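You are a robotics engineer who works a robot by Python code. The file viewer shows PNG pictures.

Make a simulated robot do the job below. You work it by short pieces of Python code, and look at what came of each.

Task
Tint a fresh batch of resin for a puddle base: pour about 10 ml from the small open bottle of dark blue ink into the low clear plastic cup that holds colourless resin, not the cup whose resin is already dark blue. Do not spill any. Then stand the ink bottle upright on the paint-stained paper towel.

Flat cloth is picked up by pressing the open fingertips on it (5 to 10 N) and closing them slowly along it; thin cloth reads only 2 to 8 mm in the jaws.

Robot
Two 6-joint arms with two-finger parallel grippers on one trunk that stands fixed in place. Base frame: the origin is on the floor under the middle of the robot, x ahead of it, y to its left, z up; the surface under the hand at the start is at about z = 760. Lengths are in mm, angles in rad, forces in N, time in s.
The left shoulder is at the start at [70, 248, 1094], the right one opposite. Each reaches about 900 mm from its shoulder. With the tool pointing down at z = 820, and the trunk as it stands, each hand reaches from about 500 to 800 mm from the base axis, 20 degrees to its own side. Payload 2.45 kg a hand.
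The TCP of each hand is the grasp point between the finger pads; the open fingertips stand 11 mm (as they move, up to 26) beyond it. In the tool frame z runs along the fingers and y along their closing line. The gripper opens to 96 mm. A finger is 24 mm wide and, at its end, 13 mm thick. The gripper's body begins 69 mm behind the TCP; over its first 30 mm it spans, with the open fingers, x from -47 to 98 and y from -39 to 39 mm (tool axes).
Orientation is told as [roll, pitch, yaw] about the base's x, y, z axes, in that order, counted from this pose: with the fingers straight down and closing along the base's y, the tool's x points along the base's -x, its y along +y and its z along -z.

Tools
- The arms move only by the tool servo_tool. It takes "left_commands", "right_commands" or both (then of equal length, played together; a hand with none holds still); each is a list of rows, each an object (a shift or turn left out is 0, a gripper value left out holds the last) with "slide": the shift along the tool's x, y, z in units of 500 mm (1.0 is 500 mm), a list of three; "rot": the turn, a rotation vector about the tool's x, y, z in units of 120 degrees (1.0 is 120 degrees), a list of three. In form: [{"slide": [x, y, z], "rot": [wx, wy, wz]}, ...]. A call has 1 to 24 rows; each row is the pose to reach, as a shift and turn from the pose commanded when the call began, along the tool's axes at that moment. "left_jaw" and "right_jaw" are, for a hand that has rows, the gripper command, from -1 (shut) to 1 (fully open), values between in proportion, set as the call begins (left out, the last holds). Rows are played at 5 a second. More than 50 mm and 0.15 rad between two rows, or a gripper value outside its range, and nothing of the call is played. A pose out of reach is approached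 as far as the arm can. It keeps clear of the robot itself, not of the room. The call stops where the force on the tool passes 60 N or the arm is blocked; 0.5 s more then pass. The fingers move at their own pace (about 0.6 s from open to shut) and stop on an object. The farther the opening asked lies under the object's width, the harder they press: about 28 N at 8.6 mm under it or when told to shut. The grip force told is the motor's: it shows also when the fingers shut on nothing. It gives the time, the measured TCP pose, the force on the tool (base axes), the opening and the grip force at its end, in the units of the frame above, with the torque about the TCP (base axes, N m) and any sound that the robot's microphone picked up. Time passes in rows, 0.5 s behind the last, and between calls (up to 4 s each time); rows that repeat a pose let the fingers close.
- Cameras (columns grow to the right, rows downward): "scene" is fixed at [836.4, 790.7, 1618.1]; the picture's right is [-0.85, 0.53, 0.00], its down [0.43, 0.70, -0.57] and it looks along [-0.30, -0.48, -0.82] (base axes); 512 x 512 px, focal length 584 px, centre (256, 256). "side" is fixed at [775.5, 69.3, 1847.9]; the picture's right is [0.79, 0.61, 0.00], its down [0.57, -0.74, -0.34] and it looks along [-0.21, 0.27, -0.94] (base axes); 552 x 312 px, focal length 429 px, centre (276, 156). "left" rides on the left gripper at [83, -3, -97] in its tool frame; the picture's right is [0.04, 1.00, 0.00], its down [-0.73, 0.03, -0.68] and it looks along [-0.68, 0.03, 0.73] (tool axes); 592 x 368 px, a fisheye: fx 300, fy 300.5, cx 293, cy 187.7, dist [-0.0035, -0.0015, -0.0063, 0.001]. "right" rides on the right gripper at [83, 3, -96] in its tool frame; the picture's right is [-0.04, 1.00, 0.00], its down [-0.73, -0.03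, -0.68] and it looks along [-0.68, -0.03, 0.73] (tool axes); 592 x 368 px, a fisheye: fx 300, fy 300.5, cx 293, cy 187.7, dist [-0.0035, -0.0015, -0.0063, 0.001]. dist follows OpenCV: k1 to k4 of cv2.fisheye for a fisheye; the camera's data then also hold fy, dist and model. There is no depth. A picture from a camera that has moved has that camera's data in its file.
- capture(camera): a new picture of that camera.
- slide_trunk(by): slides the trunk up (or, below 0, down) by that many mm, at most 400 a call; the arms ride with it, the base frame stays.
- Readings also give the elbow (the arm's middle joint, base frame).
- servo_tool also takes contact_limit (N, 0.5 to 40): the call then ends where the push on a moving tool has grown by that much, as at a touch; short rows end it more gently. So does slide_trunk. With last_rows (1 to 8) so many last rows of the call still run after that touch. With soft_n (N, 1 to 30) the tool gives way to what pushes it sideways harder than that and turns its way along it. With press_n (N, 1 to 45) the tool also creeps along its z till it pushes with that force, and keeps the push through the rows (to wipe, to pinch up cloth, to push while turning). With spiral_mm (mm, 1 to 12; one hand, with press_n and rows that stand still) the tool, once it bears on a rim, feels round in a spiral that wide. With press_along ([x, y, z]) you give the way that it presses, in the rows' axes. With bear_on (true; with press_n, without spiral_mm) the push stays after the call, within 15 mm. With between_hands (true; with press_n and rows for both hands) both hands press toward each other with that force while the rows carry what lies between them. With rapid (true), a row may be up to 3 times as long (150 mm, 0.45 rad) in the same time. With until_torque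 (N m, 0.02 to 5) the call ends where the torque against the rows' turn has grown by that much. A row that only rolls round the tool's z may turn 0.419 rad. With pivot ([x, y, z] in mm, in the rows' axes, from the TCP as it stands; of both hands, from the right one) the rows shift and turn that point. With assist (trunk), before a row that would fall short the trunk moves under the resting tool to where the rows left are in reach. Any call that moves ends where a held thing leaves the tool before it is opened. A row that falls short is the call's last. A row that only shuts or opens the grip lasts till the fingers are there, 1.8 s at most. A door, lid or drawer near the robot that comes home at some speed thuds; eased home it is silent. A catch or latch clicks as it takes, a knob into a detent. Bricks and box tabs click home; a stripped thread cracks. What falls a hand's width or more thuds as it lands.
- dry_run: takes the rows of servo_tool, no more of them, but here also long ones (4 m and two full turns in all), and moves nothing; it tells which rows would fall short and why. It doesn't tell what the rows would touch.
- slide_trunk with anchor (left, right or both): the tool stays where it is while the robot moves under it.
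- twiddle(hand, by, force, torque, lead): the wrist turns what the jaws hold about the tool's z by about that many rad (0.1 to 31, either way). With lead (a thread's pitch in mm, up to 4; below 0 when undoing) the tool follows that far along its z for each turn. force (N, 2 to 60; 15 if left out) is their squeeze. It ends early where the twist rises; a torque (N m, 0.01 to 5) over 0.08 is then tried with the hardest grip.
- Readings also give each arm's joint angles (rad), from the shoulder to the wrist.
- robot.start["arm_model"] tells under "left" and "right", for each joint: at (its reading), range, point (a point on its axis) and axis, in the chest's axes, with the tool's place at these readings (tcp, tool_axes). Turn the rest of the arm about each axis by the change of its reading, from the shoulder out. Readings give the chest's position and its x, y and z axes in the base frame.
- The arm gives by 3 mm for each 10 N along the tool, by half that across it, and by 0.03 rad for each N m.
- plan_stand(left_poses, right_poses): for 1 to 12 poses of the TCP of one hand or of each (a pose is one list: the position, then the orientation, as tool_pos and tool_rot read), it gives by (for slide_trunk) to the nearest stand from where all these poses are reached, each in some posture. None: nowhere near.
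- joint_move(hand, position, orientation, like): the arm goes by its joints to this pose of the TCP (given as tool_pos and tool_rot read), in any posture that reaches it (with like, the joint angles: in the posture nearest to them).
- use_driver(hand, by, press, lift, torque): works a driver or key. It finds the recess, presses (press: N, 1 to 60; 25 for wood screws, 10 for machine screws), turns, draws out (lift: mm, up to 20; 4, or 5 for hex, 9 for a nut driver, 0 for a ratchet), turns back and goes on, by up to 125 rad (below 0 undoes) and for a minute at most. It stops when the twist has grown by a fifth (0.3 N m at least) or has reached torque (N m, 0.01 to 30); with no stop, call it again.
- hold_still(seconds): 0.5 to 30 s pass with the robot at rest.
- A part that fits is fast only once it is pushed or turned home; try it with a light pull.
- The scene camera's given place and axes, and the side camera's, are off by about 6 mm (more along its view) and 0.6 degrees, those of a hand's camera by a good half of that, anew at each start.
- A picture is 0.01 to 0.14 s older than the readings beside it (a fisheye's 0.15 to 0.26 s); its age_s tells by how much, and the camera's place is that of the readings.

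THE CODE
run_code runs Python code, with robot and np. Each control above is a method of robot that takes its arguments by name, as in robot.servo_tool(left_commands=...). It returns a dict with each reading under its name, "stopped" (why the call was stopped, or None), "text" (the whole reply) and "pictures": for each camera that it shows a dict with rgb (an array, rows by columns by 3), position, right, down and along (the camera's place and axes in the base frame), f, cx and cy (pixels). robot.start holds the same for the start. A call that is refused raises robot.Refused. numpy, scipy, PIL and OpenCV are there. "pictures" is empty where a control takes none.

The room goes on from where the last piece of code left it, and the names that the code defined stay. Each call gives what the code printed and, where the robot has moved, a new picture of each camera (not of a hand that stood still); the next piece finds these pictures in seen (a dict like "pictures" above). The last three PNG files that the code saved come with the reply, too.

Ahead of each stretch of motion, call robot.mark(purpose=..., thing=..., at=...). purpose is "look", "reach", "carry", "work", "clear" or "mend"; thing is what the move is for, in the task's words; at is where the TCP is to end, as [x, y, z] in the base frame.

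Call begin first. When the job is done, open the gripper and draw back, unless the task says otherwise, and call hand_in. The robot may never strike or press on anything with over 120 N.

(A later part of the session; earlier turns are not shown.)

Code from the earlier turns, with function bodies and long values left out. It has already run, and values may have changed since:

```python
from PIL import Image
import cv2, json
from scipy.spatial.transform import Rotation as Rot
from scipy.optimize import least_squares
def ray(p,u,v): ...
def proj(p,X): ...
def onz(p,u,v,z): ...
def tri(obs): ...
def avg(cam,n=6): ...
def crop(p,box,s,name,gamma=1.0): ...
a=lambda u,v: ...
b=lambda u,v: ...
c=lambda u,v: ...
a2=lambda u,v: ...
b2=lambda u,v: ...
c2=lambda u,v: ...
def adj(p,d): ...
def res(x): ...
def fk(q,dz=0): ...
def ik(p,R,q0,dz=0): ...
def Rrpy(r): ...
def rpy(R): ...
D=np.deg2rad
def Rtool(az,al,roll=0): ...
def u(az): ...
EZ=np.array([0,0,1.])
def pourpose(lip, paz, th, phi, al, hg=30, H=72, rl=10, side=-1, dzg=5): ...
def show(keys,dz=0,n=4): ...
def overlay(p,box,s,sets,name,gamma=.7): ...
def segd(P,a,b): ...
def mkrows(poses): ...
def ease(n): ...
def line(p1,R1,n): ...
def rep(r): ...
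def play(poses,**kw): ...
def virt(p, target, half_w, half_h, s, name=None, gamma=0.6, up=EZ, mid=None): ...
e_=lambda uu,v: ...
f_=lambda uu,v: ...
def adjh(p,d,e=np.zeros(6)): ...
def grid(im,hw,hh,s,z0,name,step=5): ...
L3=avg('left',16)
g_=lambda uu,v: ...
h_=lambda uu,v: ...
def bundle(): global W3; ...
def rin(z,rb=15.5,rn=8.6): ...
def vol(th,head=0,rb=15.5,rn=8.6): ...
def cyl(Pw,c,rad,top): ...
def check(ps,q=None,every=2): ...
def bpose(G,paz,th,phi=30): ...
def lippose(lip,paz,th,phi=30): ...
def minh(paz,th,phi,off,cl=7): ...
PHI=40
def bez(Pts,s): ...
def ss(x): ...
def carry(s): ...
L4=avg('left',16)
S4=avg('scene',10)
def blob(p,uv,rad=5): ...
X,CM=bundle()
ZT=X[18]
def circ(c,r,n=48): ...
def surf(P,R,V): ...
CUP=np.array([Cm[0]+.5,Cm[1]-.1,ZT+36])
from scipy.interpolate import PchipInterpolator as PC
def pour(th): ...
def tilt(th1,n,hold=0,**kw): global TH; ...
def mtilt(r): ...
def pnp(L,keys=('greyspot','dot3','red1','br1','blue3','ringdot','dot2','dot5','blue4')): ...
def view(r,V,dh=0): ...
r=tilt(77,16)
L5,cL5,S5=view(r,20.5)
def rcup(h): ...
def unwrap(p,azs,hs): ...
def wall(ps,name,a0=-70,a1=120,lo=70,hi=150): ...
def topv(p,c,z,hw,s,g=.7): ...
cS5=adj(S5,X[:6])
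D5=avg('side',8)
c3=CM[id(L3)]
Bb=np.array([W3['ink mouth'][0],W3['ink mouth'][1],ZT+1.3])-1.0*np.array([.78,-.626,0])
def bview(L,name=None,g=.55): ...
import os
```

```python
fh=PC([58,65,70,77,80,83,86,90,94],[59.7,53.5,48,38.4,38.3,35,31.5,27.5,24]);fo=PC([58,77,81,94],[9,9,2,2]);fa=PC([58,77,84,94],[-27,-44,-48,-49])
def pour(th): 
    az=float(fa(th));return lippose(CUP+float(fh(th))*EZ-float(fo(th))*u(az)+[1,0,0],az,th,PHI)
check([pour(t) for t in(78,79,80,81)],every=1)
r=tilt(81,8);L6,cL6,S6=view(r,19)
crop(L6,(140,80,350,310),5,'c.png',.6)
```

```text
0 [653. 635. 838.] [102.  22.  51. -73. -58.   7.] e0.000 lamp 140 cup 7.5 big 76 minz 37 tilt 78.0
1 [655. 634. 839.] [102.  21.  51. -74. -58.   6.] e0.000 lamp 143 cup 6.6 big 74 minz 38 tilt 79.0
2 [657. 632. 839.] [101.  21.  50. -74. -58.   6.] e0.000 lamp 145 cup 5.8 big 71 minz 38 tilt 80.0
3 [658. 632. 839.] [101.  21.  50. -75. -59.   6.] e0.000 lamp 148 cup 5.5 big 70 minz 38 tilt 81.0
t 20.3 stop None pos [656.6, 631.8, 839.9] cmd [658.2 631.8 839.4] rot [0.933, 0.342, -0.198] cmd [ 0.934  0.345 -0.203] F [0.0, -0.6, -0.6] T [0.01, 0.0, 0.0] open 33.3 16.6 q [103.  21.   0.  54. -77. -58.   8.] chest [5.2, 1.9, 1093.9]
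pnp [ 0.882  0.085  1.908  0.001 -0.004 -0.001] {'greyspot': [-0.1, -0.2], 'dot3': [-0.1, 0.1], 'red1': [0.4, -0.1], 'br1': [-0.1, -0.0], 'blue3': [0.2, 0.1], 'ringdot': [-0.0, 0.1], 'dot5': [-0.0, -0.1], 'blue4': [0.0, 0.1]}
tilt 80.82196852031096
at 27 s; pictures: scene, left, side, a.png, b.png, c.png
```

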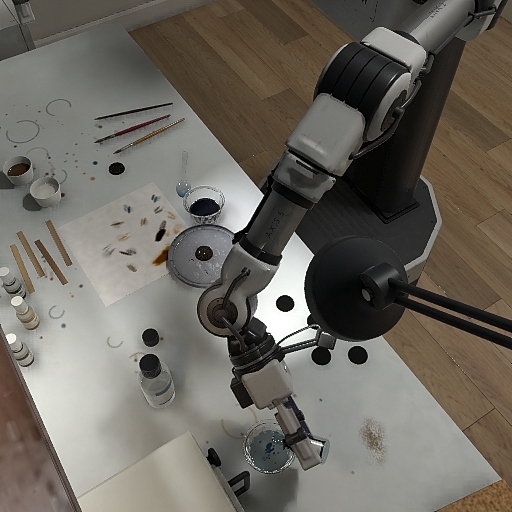

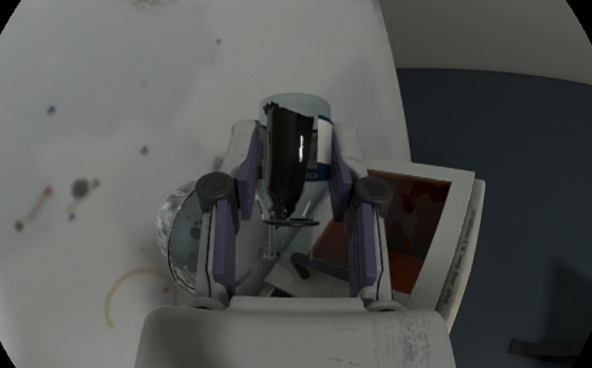

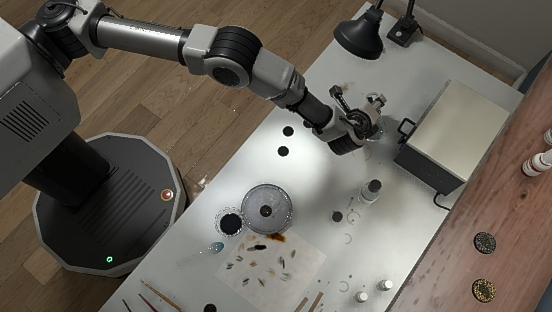

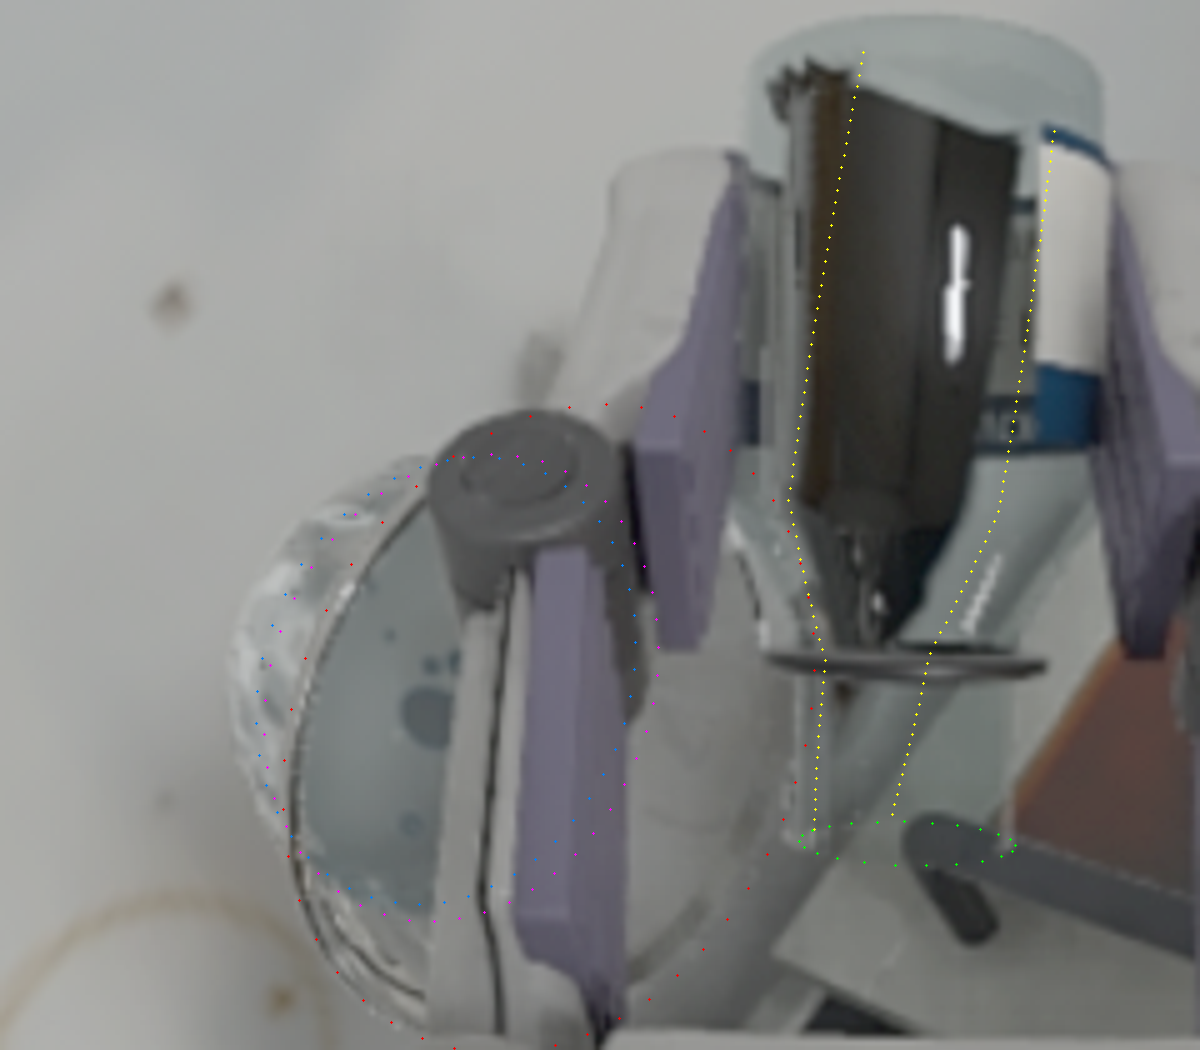

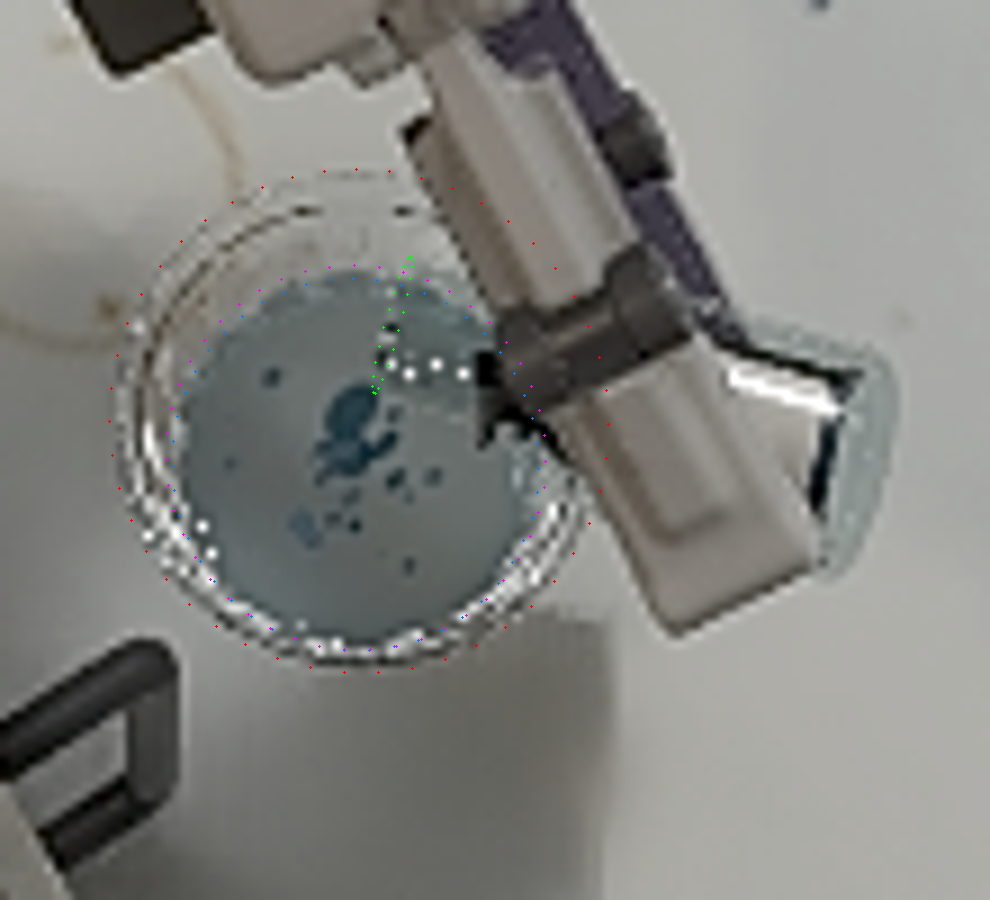

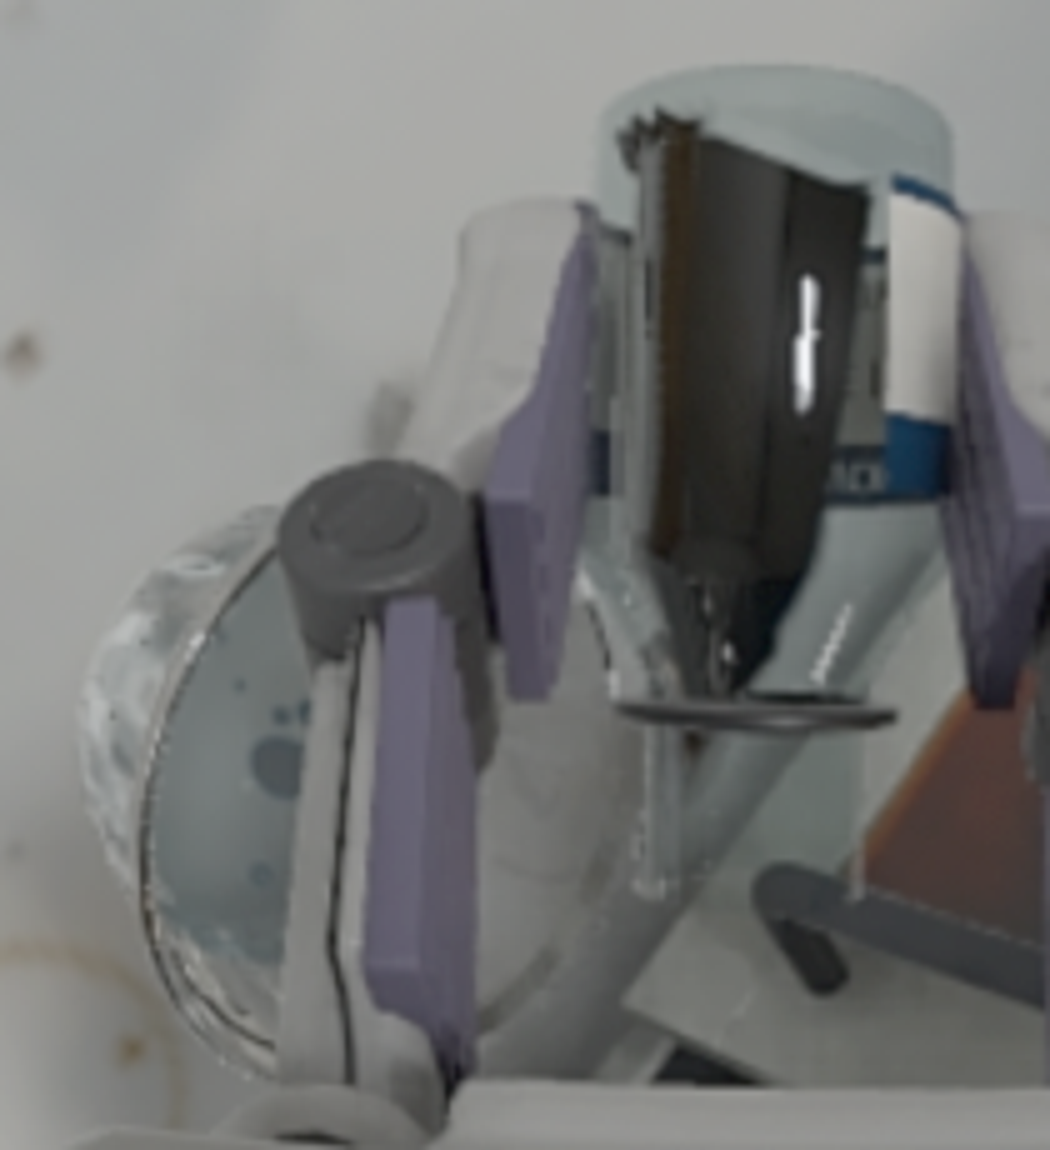

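```python
L7=avg('left',8);S7=avg('scene',8);cL7=pnp(L7)
wall([CM[id(L4)],cL5,cL7],'a.png',lo=25,hi=95)
wall([adj(S4,X[:6]),adj(S5,X[:6]),adj(S7,X[:6])],'b.png',140,330,50,140)
Image.fromarray(np.hstack([bview(L5),bview(L7)])).save('c.png');os.remove('t.png')
```

```text
pnp [ 0.898  0.077  1.926  0.001 -0.004 -0.001] {'greyspot': [-0.1, -0.2], 'dot3': [-0.0, 0.1], 'red1': [0.4, -0.1], 'br1': [-0.1, -0.0], 'blue3': [0.2, 0.1], 'ringdot': [-0.0, 0.1], 'dot5': [-0.0, -0.1], 'blue4': [0.0, 0.1]}
at 27 s; pictures: a.png, b.png, c.png
```

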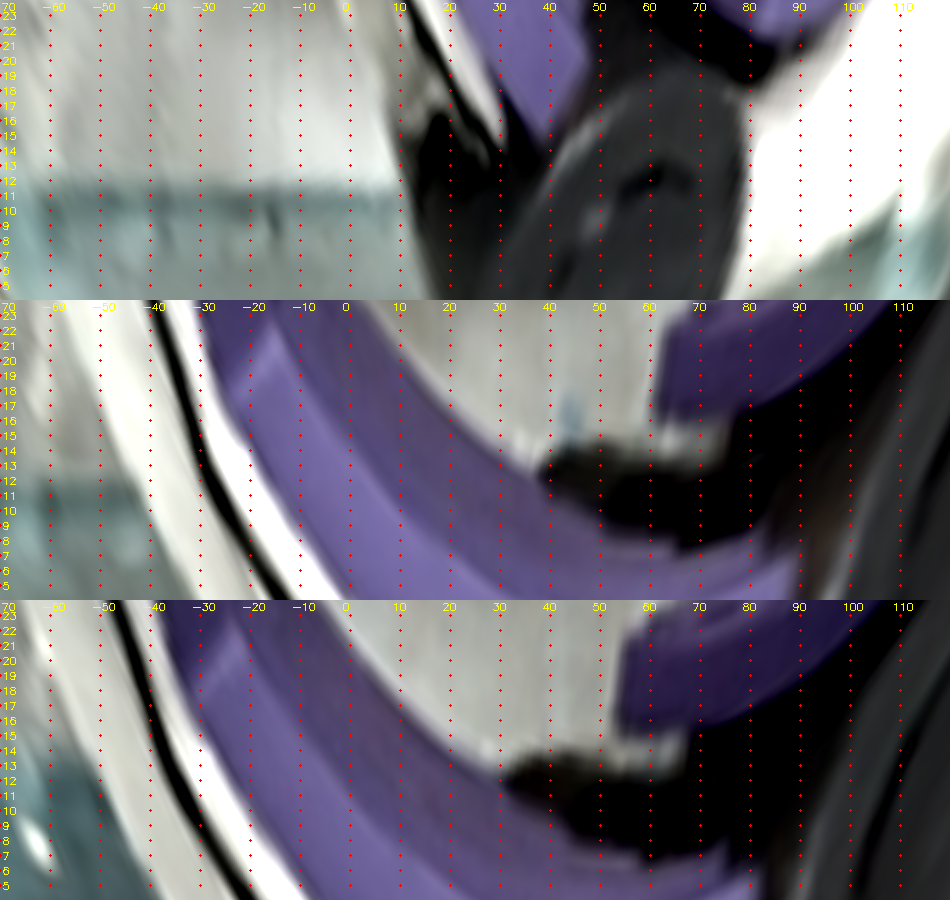

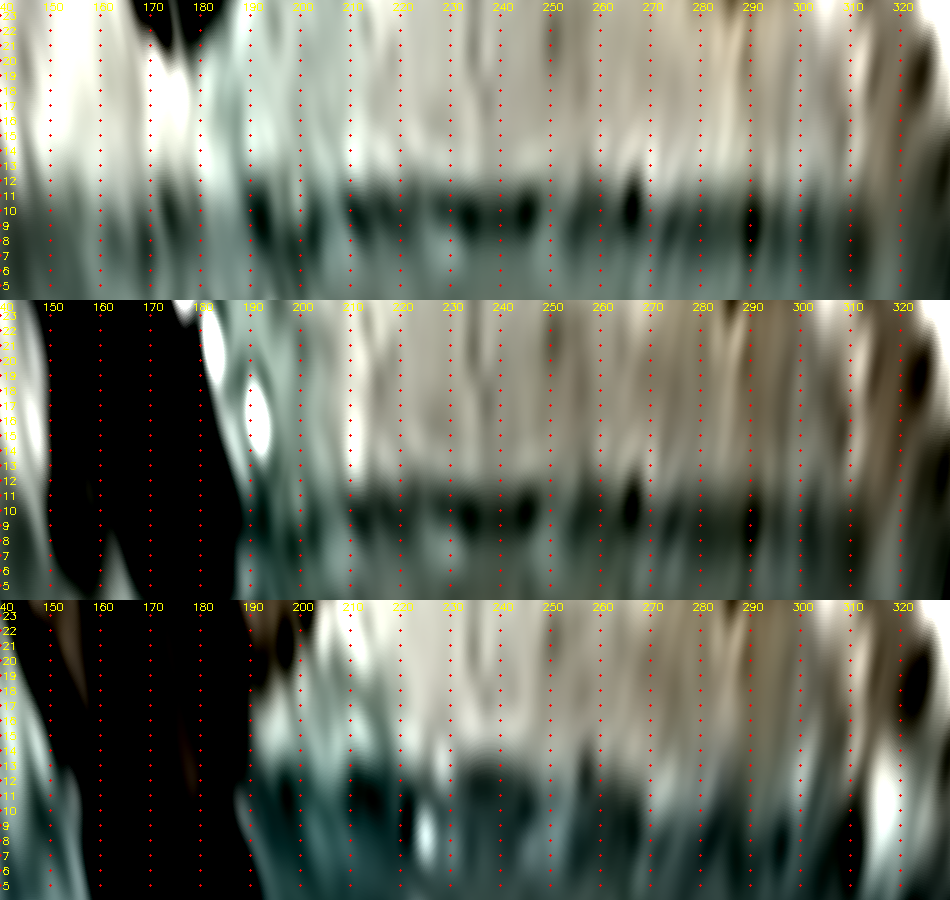

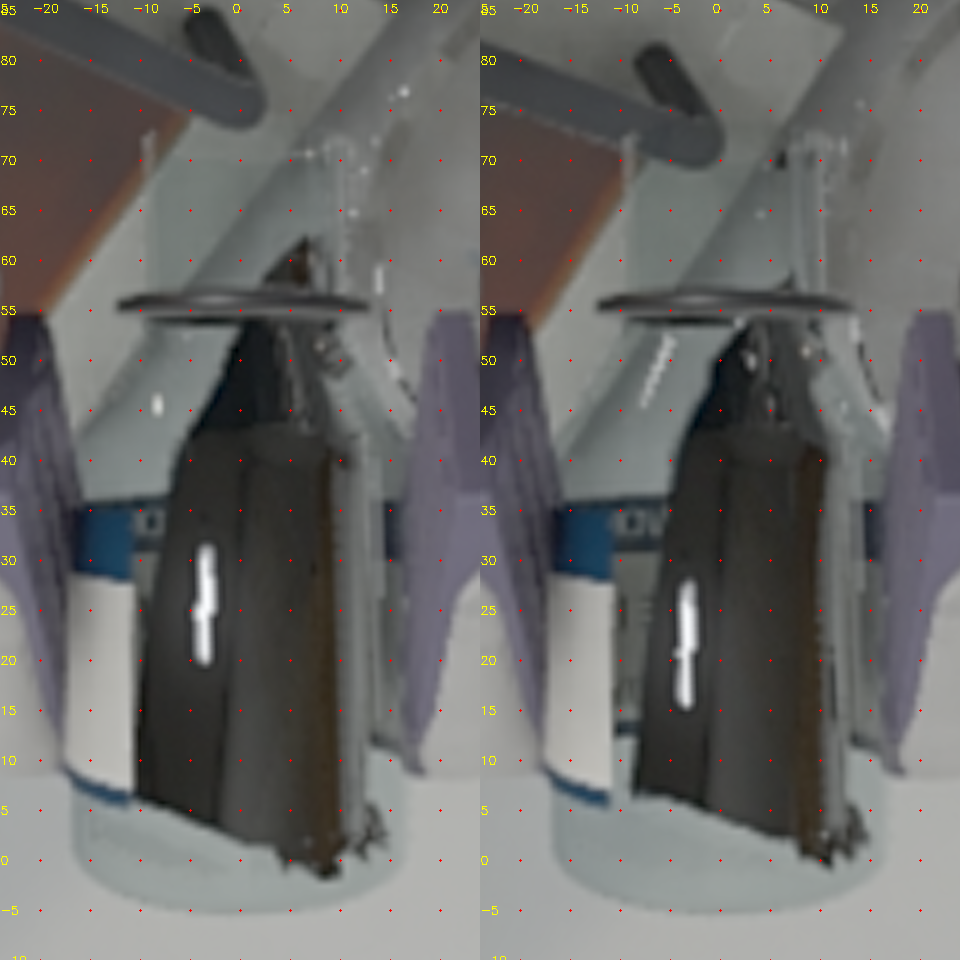

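```python
r=tilt(84.7,10);L8,cL8,S8=view(r,11.3)
L8=avg('left',8);S8=avg('scene',8);cL8=pnp(L8)
wall([adj(S4,X[:6]),adj(S7,X[:6]),adj(S8,X[:6])],'c.png',140,330,40,140)
```

```text
t 29.4 stop None pos [657.5, 632.6, 838.1] cmd [659.2 632.2 837.4] rot [0.973, 0.393, -0.21] cmd [ 0.974  0.398 -0.212] F [0.0, -0.4, -0.3] T [0.01, -0.02, 0.02] open 33.3 16.9 q [102.  21.   0.  53. -79. -60.   7.] chest [5.2, 1.9, 1093.9]
pnp [ 0.642 -1.019  1.494  0.002 -0.004 -0.002] {'greyspot': [-0.2, -0.2], 'dot3': [-0.1, 0.2], 'red1': [0.3, -0.1], 'br1': [-0.1, -0.0], 'blue3': [0.2, 0.1], 'ringdot': [0.0, 0.0], 'dot5': [0.1, -0.1], 'blue4': [0.0, 0.1]}
tilt 84.44271344618556
pnp [ 0.665 -1.025  1.4    0.002 -0.004 -0.002] {'greyspot': [-0.2, -0.2], 'dot3': [-0.1, 0.2], 'red1': [0.3, -0.1], 'br1': [-0.1, -0.0], 'blue3': [0.2, 0.1], 'ringdot': [0.0, 0.0], 'dot5': [0.1, -0.1], 'blue4': [0.0, 0.1]}
at 37 s; pictures: scene, side, a.png, b.png, c.png
```

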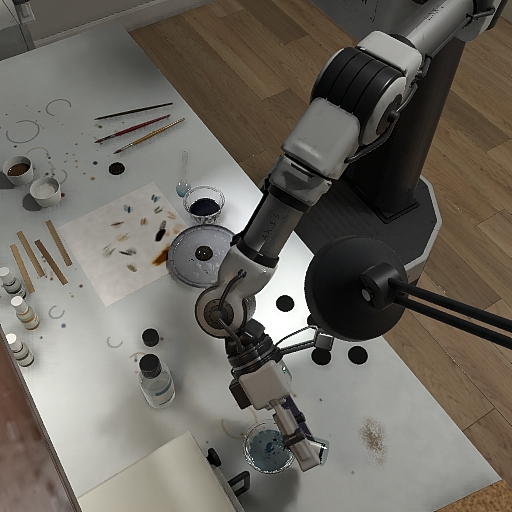

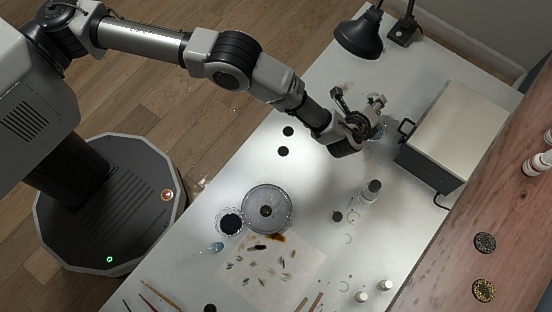

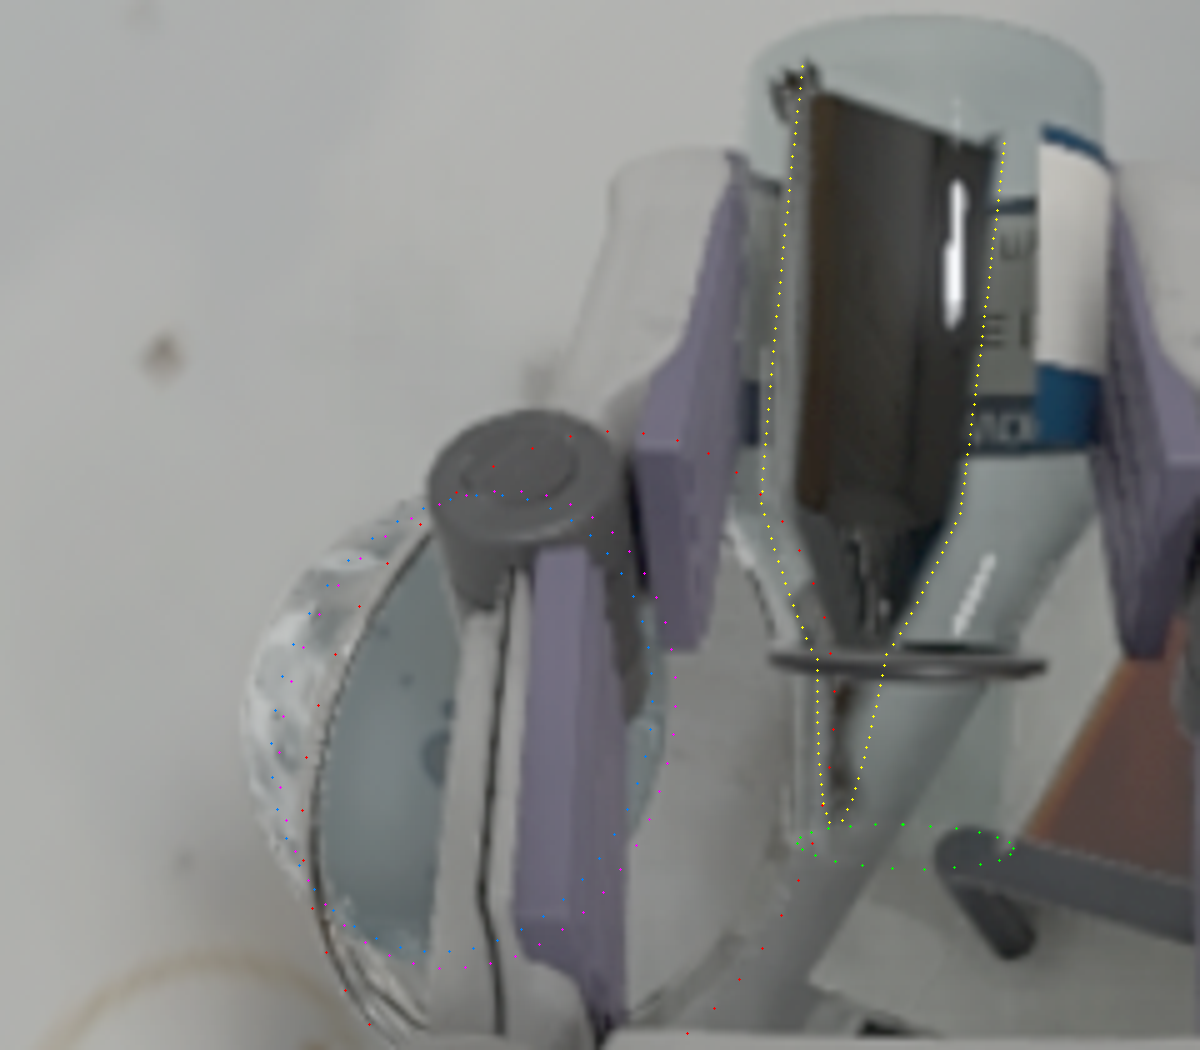

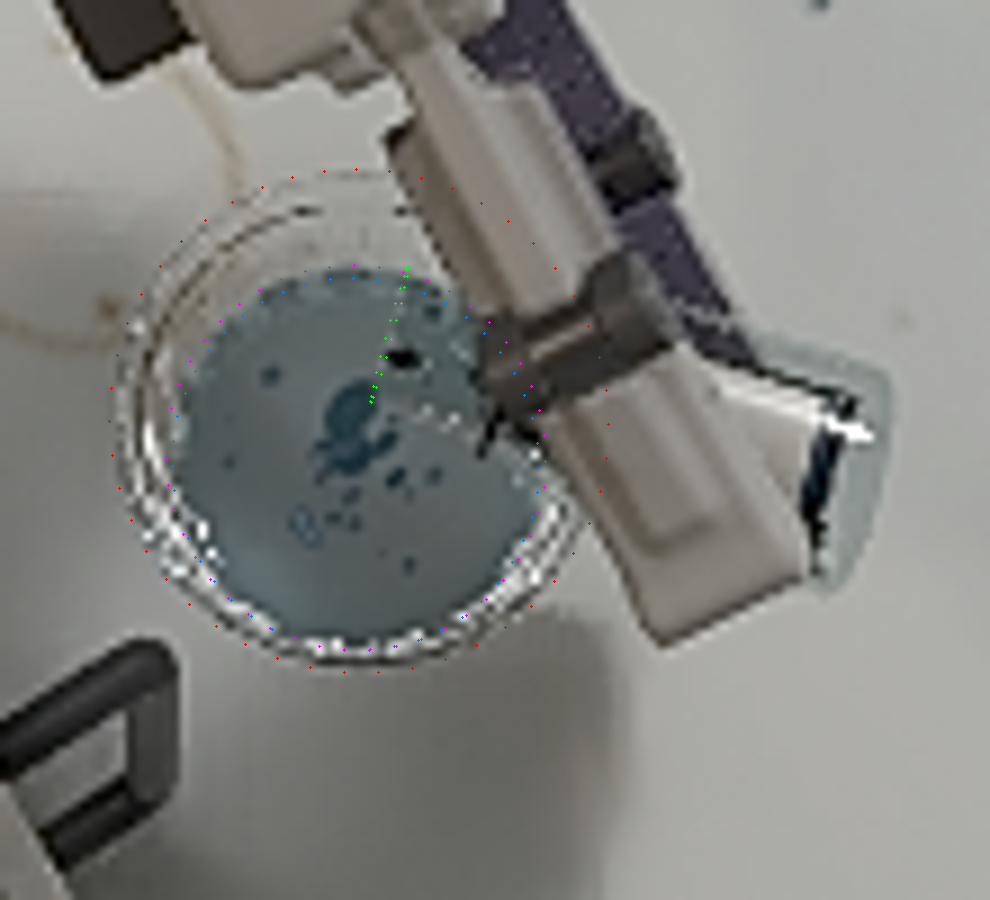

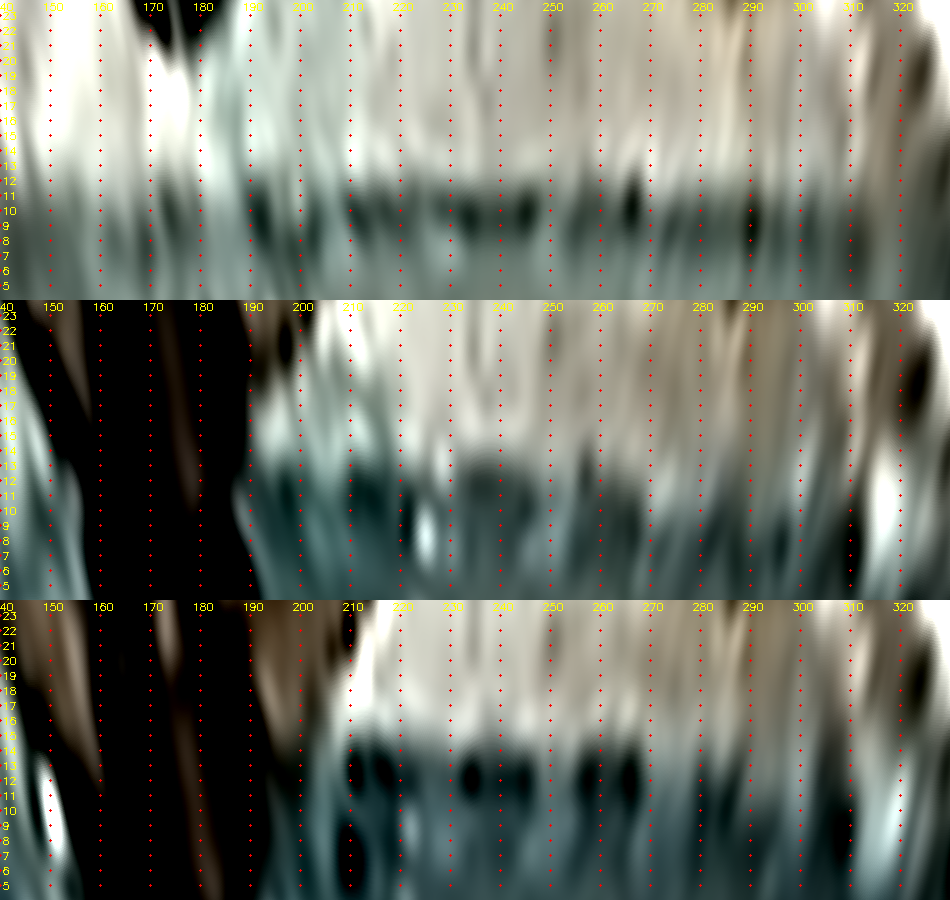

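```python
L9=avg('left',10);S9=avg('scene',8);cL9=pnp(L9)
def bimg(L,g=.55,s=10):
    c=dict(c3);c['rgbf']=L['rgbf'];return virt(c,Bb+38*EZ,24,48,s,gamma=g)
def bxy(Pb):
    # bottle-frame points (x along approach) to the rectified view
    Xw=Bb+Pb@Rot.from_rotvec([0,0,D(50)]).as_matrix().T;o=c3['position'];f=Bb-o;f[2]=0;f/=np.linalg.norm(f);rt=np.cross(f,EZ)
    d=Xw-o;Q=o+d*(((Bb-o)@f)/(d@f))[:,None];return np.c_[(Q-Bb)@rt,Q[:,2]-Bb[2]]
def sline(th,hd,er):
    t=D(th);e=-u(-(90-PHI));f=np.cross(EZ,e);out=[]
    for z in np.arange(2+er,71,1.):
        d=-8.6+((71-z)*np.cos(t)+hd)/np.sin(t);rr=rin(z)-er
        if abs(d)<rr: out+=[z*EZ+d*e+s*np.sqrt(rr*rr-d*d)*f for s in(-1,1)]
    return bxy(np.array(out))
outs=[]
for L,th in((L5,76.8),(L7,80.8),(L9,84.5)):
    im=bimg(L)[0].copy();g=im.mean(2)
    ed=[]
    for z in(8,16,20,24,28,38,40,42,44,46):
        row=g[int((86-z)*10)-3:int((86-z)*10)+3].mean(0);x0=int((24-10)*10);dd=row[x0:x0+130]-row[x0+8:x0+138];ed.append((z,(x0+dd.argmax()+4)/10-24))
    print(th,[(z,round(x,1)) for z,x in ed])
    for er in(2.5,1.5):
        def mod(hd):
            q=sline(th,hd,er);A,B_=q[0::2],q[1::2];q=A if A[:,0].mean()<B_[:,0].mean() else B_
            return np.array([np.interp(z,q[:,1],q[:,0])-x for z,x in ed if z>=20 and z<=42])
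        s=least_squares(lambda h:mod(h[0]),[-1.],loss='cauchy',f_scale=.3);print('  er',er,'head',s.x.round(2),s.fun.round(1),'V',vol(th,s.x[0]))
    for x,z in sline(th,s.x[0],er): cv2.circle(im,(int((x+24)*10),int((86-z)*10)),1,(255,255,0),-1)
    outs.append(im[100:,40:440])
Image.fromarray(np.hstack(outs)).save('a.png')
wall([CM[id(L4)],cL9],'b.png',lo=25,hi=95)
crop(L9,(140,80,350,310),5,'c.png',.6)
```

```text
pnp [ 0.662 -1.017  1.4    0.002 -0.004 -0.002] {'greyspot': [-0.2, -0.2], 'dot3': [-0.1, 0.2], 'red1': [0.3, -0.1], 'br1': [-0.2, -0.0], 'blue3': [0.2, 0.1], 'ringdot': [0.0, 0.0], 'dot5': [0.1, -0.1], 'blue4': [0.0, 0.1]}
76.8 [(8, np.float64(1.7)), (16, np.float64(-2.0)), (20, np.float64(-2.9)), (24, np.float64(-3.0)), (28, np.float64(-2.5)), (38, np.float64(-6.9)), (40, np.float64(-6.4)), (42, np.float64(-5.5)), (44, np.float64(-4.2)), (46, np.float64(-3.0))]
  er 2.5 head [-0.1] [-7.1 -6.4 -6.2  0.1 -0.  -0. ] V 20.406756706919158
  er 1.5 head [-0.76] [-7.2 -6.5 -6.3  0.1 -0.  -0. ] V 19.321592677602897
80.8 [(8, np.float64(-8.9)), (16, np.float64(-2.8)), (20, np.float64(-2.9)), (24, np.float64(-2.4)), (28, np.float64(-2.6)), (38, np.float64(-4.9)), (40, np.float64(-4.5)), (42, np.float64(-3.8)), (44, np.float64(-2.9)), (46, np.float64(-1.9))]
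  er 2.5 head [-0.03] [-4.5 -4.5 -3.8  0.  -0.   0.1] V 15.644883485693285
  er 1.5 head [-0.66] [-4.6 -4.6 -3.8  0.  -0.   0.1] V 14.627352420967547
84.5 [(8, np.float64(-5.9)), (16, np.float64(-2.8)), (20, np.float64(-2.4)), (24, np.float64(-2.4)), (28, np.float64(-4.4)), (38, np.float64(-3.6)), (40, np.float64(-3.2)), (42, np.float64(-2.8)), (44, np.float64(-2.0)), (46, np.float64(-1.0))]
  er 2.5 head [0.68] [-2.8 -2.5 -0.1  0.1 -0.1  0.2] V 12.378424820272135
  er 1.5 head [0.05] [-2.8 -2.5 -0.1  0.1 -0.1  0.2] V 11.382007957683525
at 37 s; pictures: a.png, b.png, c.png
```

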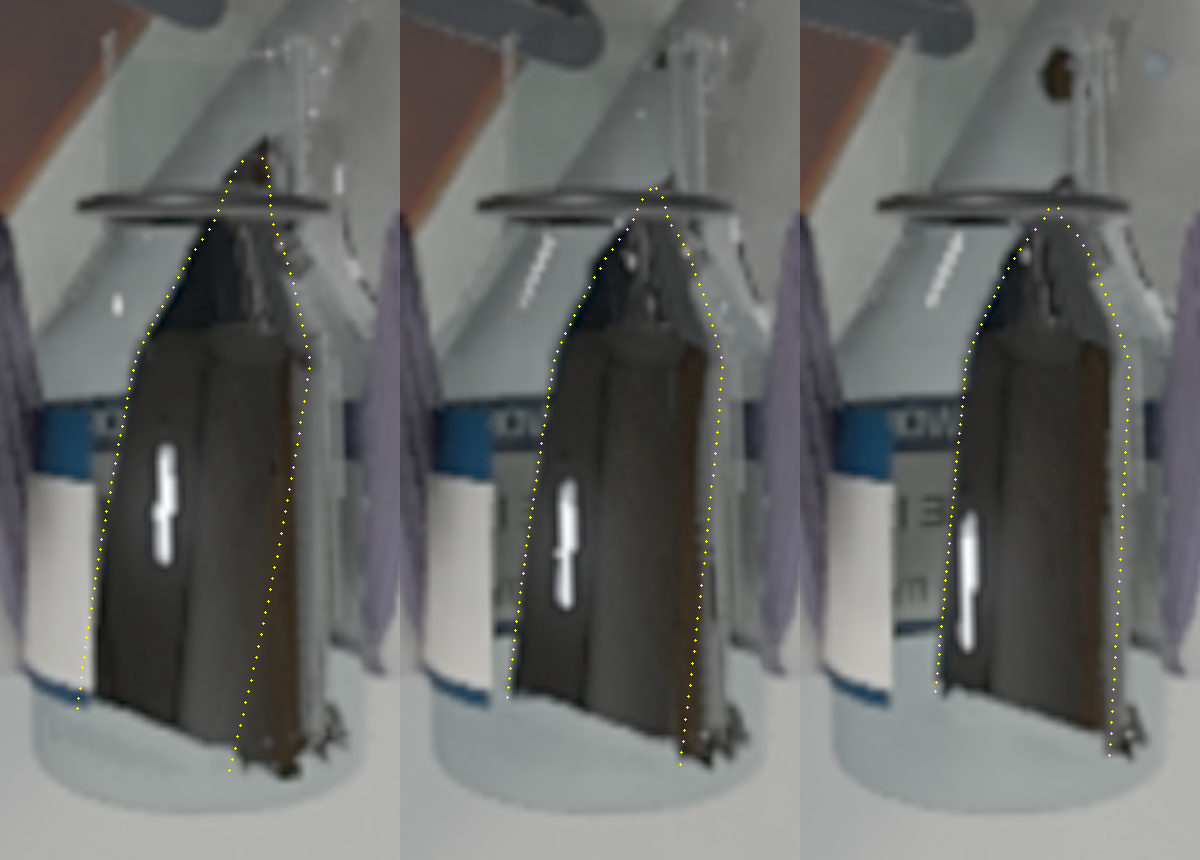

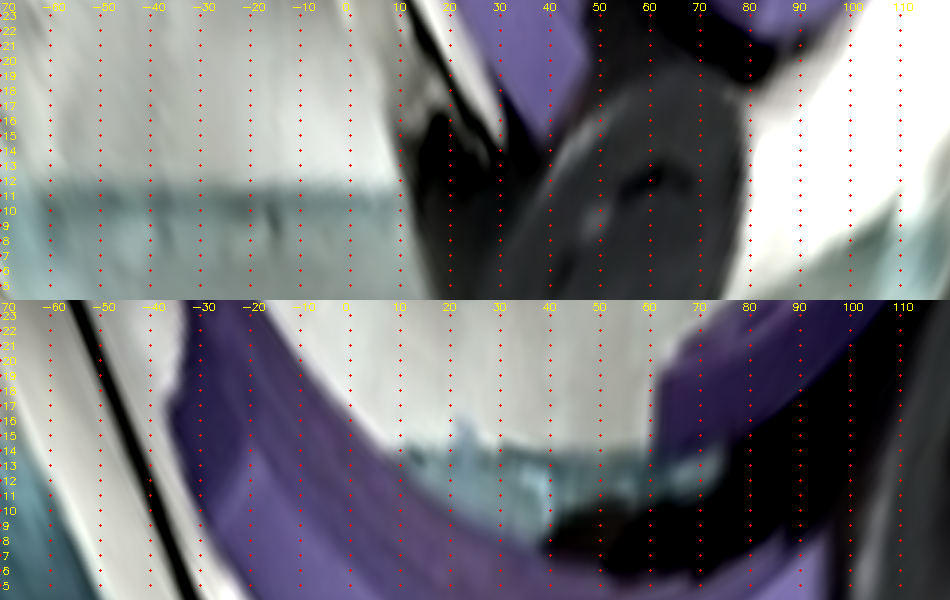

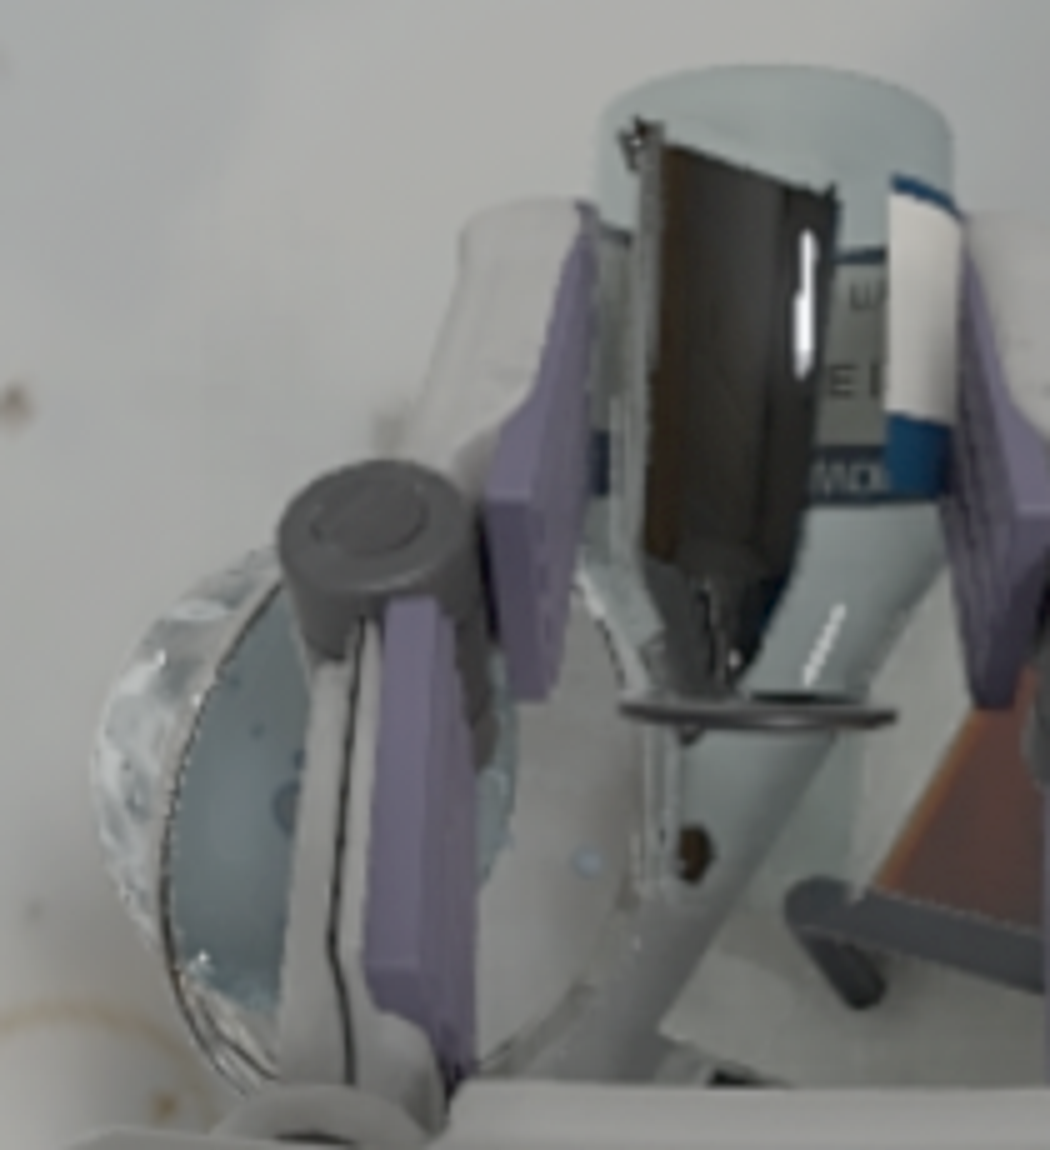

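```python
r=tilt(87.0,8)
for i in range(12): robot.capture(camera='scene')
L10=avg('left',8);S10=avg('scene',8);L10=avg('left',8);cL10=pnp(L10);th=mtilt(r)
def fitV(L,th,er=2.5):
    im=bimg(L)[0].copy();g=im.mean(2);ed=[]
    for z in(38,39,40,41,42):
        row=g[int((86-z)*10)-3:int((86-z)*10)+3].mean(0);x0=140;dd=row[x0:x0+130]-row[x0+8:x0+138];ed.append((z,(x0+dd.argmax()+4)/10-24))
    def mod(hd):
        q=sline(th,hd,er);A,B_=q[0::2],q[1::2];q=A if A[:,0].mean()<B_[:,0].mean() else B_
        return np.array([np.interp(z,q[:,1],q[:,0])-x for z,x in ed])
    s=least_squares(lambda h:mod(h[0]),[0.],loss='cauchy',f_scale=.3);print('tilt',th,'head',s.x.round(2),s.fun.round(1),'V',vol(th,s.x[0]))
    for x,z in sline(th,s.x[0],er): cv2.circle(im,(int((x+24)*10),int((86-z)*10)),1,(255,255,0),-1)
    return im
Image.fromarray(np.hstack([fitV(L9,84.5),fitV(L10,th)])).save('a.png')
wall([CM[id(L4)],cL9,cL10],'b.png',lo=25,hi=95)
wall([adj(S4,X[:6]),adj(S9,X[:6]),adj(S10,X[:6])],'c.png',140,330,40,140)
```

```text
t 38.7 stop None pos [657.9, 633.0, 837.5] cmd [659.6 632.1 836.4] rot [1.006, 0.43, -0.2] cmd [ 1.     0.43  -0.208] F [0.8, -1.3, -1.6] T [-0.05, 0.0, -0.04] open 33.3 16.2 q [100.  20.   0.  52. -80. -62.   6.] chest [5.4, 1.9, 1093.9]
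pnp [ 1.864 -0.707  1.824  0.002 -0.002 -0.001] {'greyspot': [-0.2, -0.1], 'dot3': [-0.0, 0.2], 'red1': [0.3, -0.1], 'br1': [-0.2, -0.0], 'blue3': [0.3, 0.1], 'dot5': [0.0, -0.1], 'blue4': [-0.0, 0.1]}
tilt 84.5 head [0.73] [ 0.   0.1 -0.2 -0.3  0.2] V 12.467106497063
tilt 87.17714439035935 head [0.12] [ 0.3 -0.  -0.2 -0.1  0.1] V 8.476530346172147
at 49 s; pictures: scene, side, a.png, b.png, c.png
```

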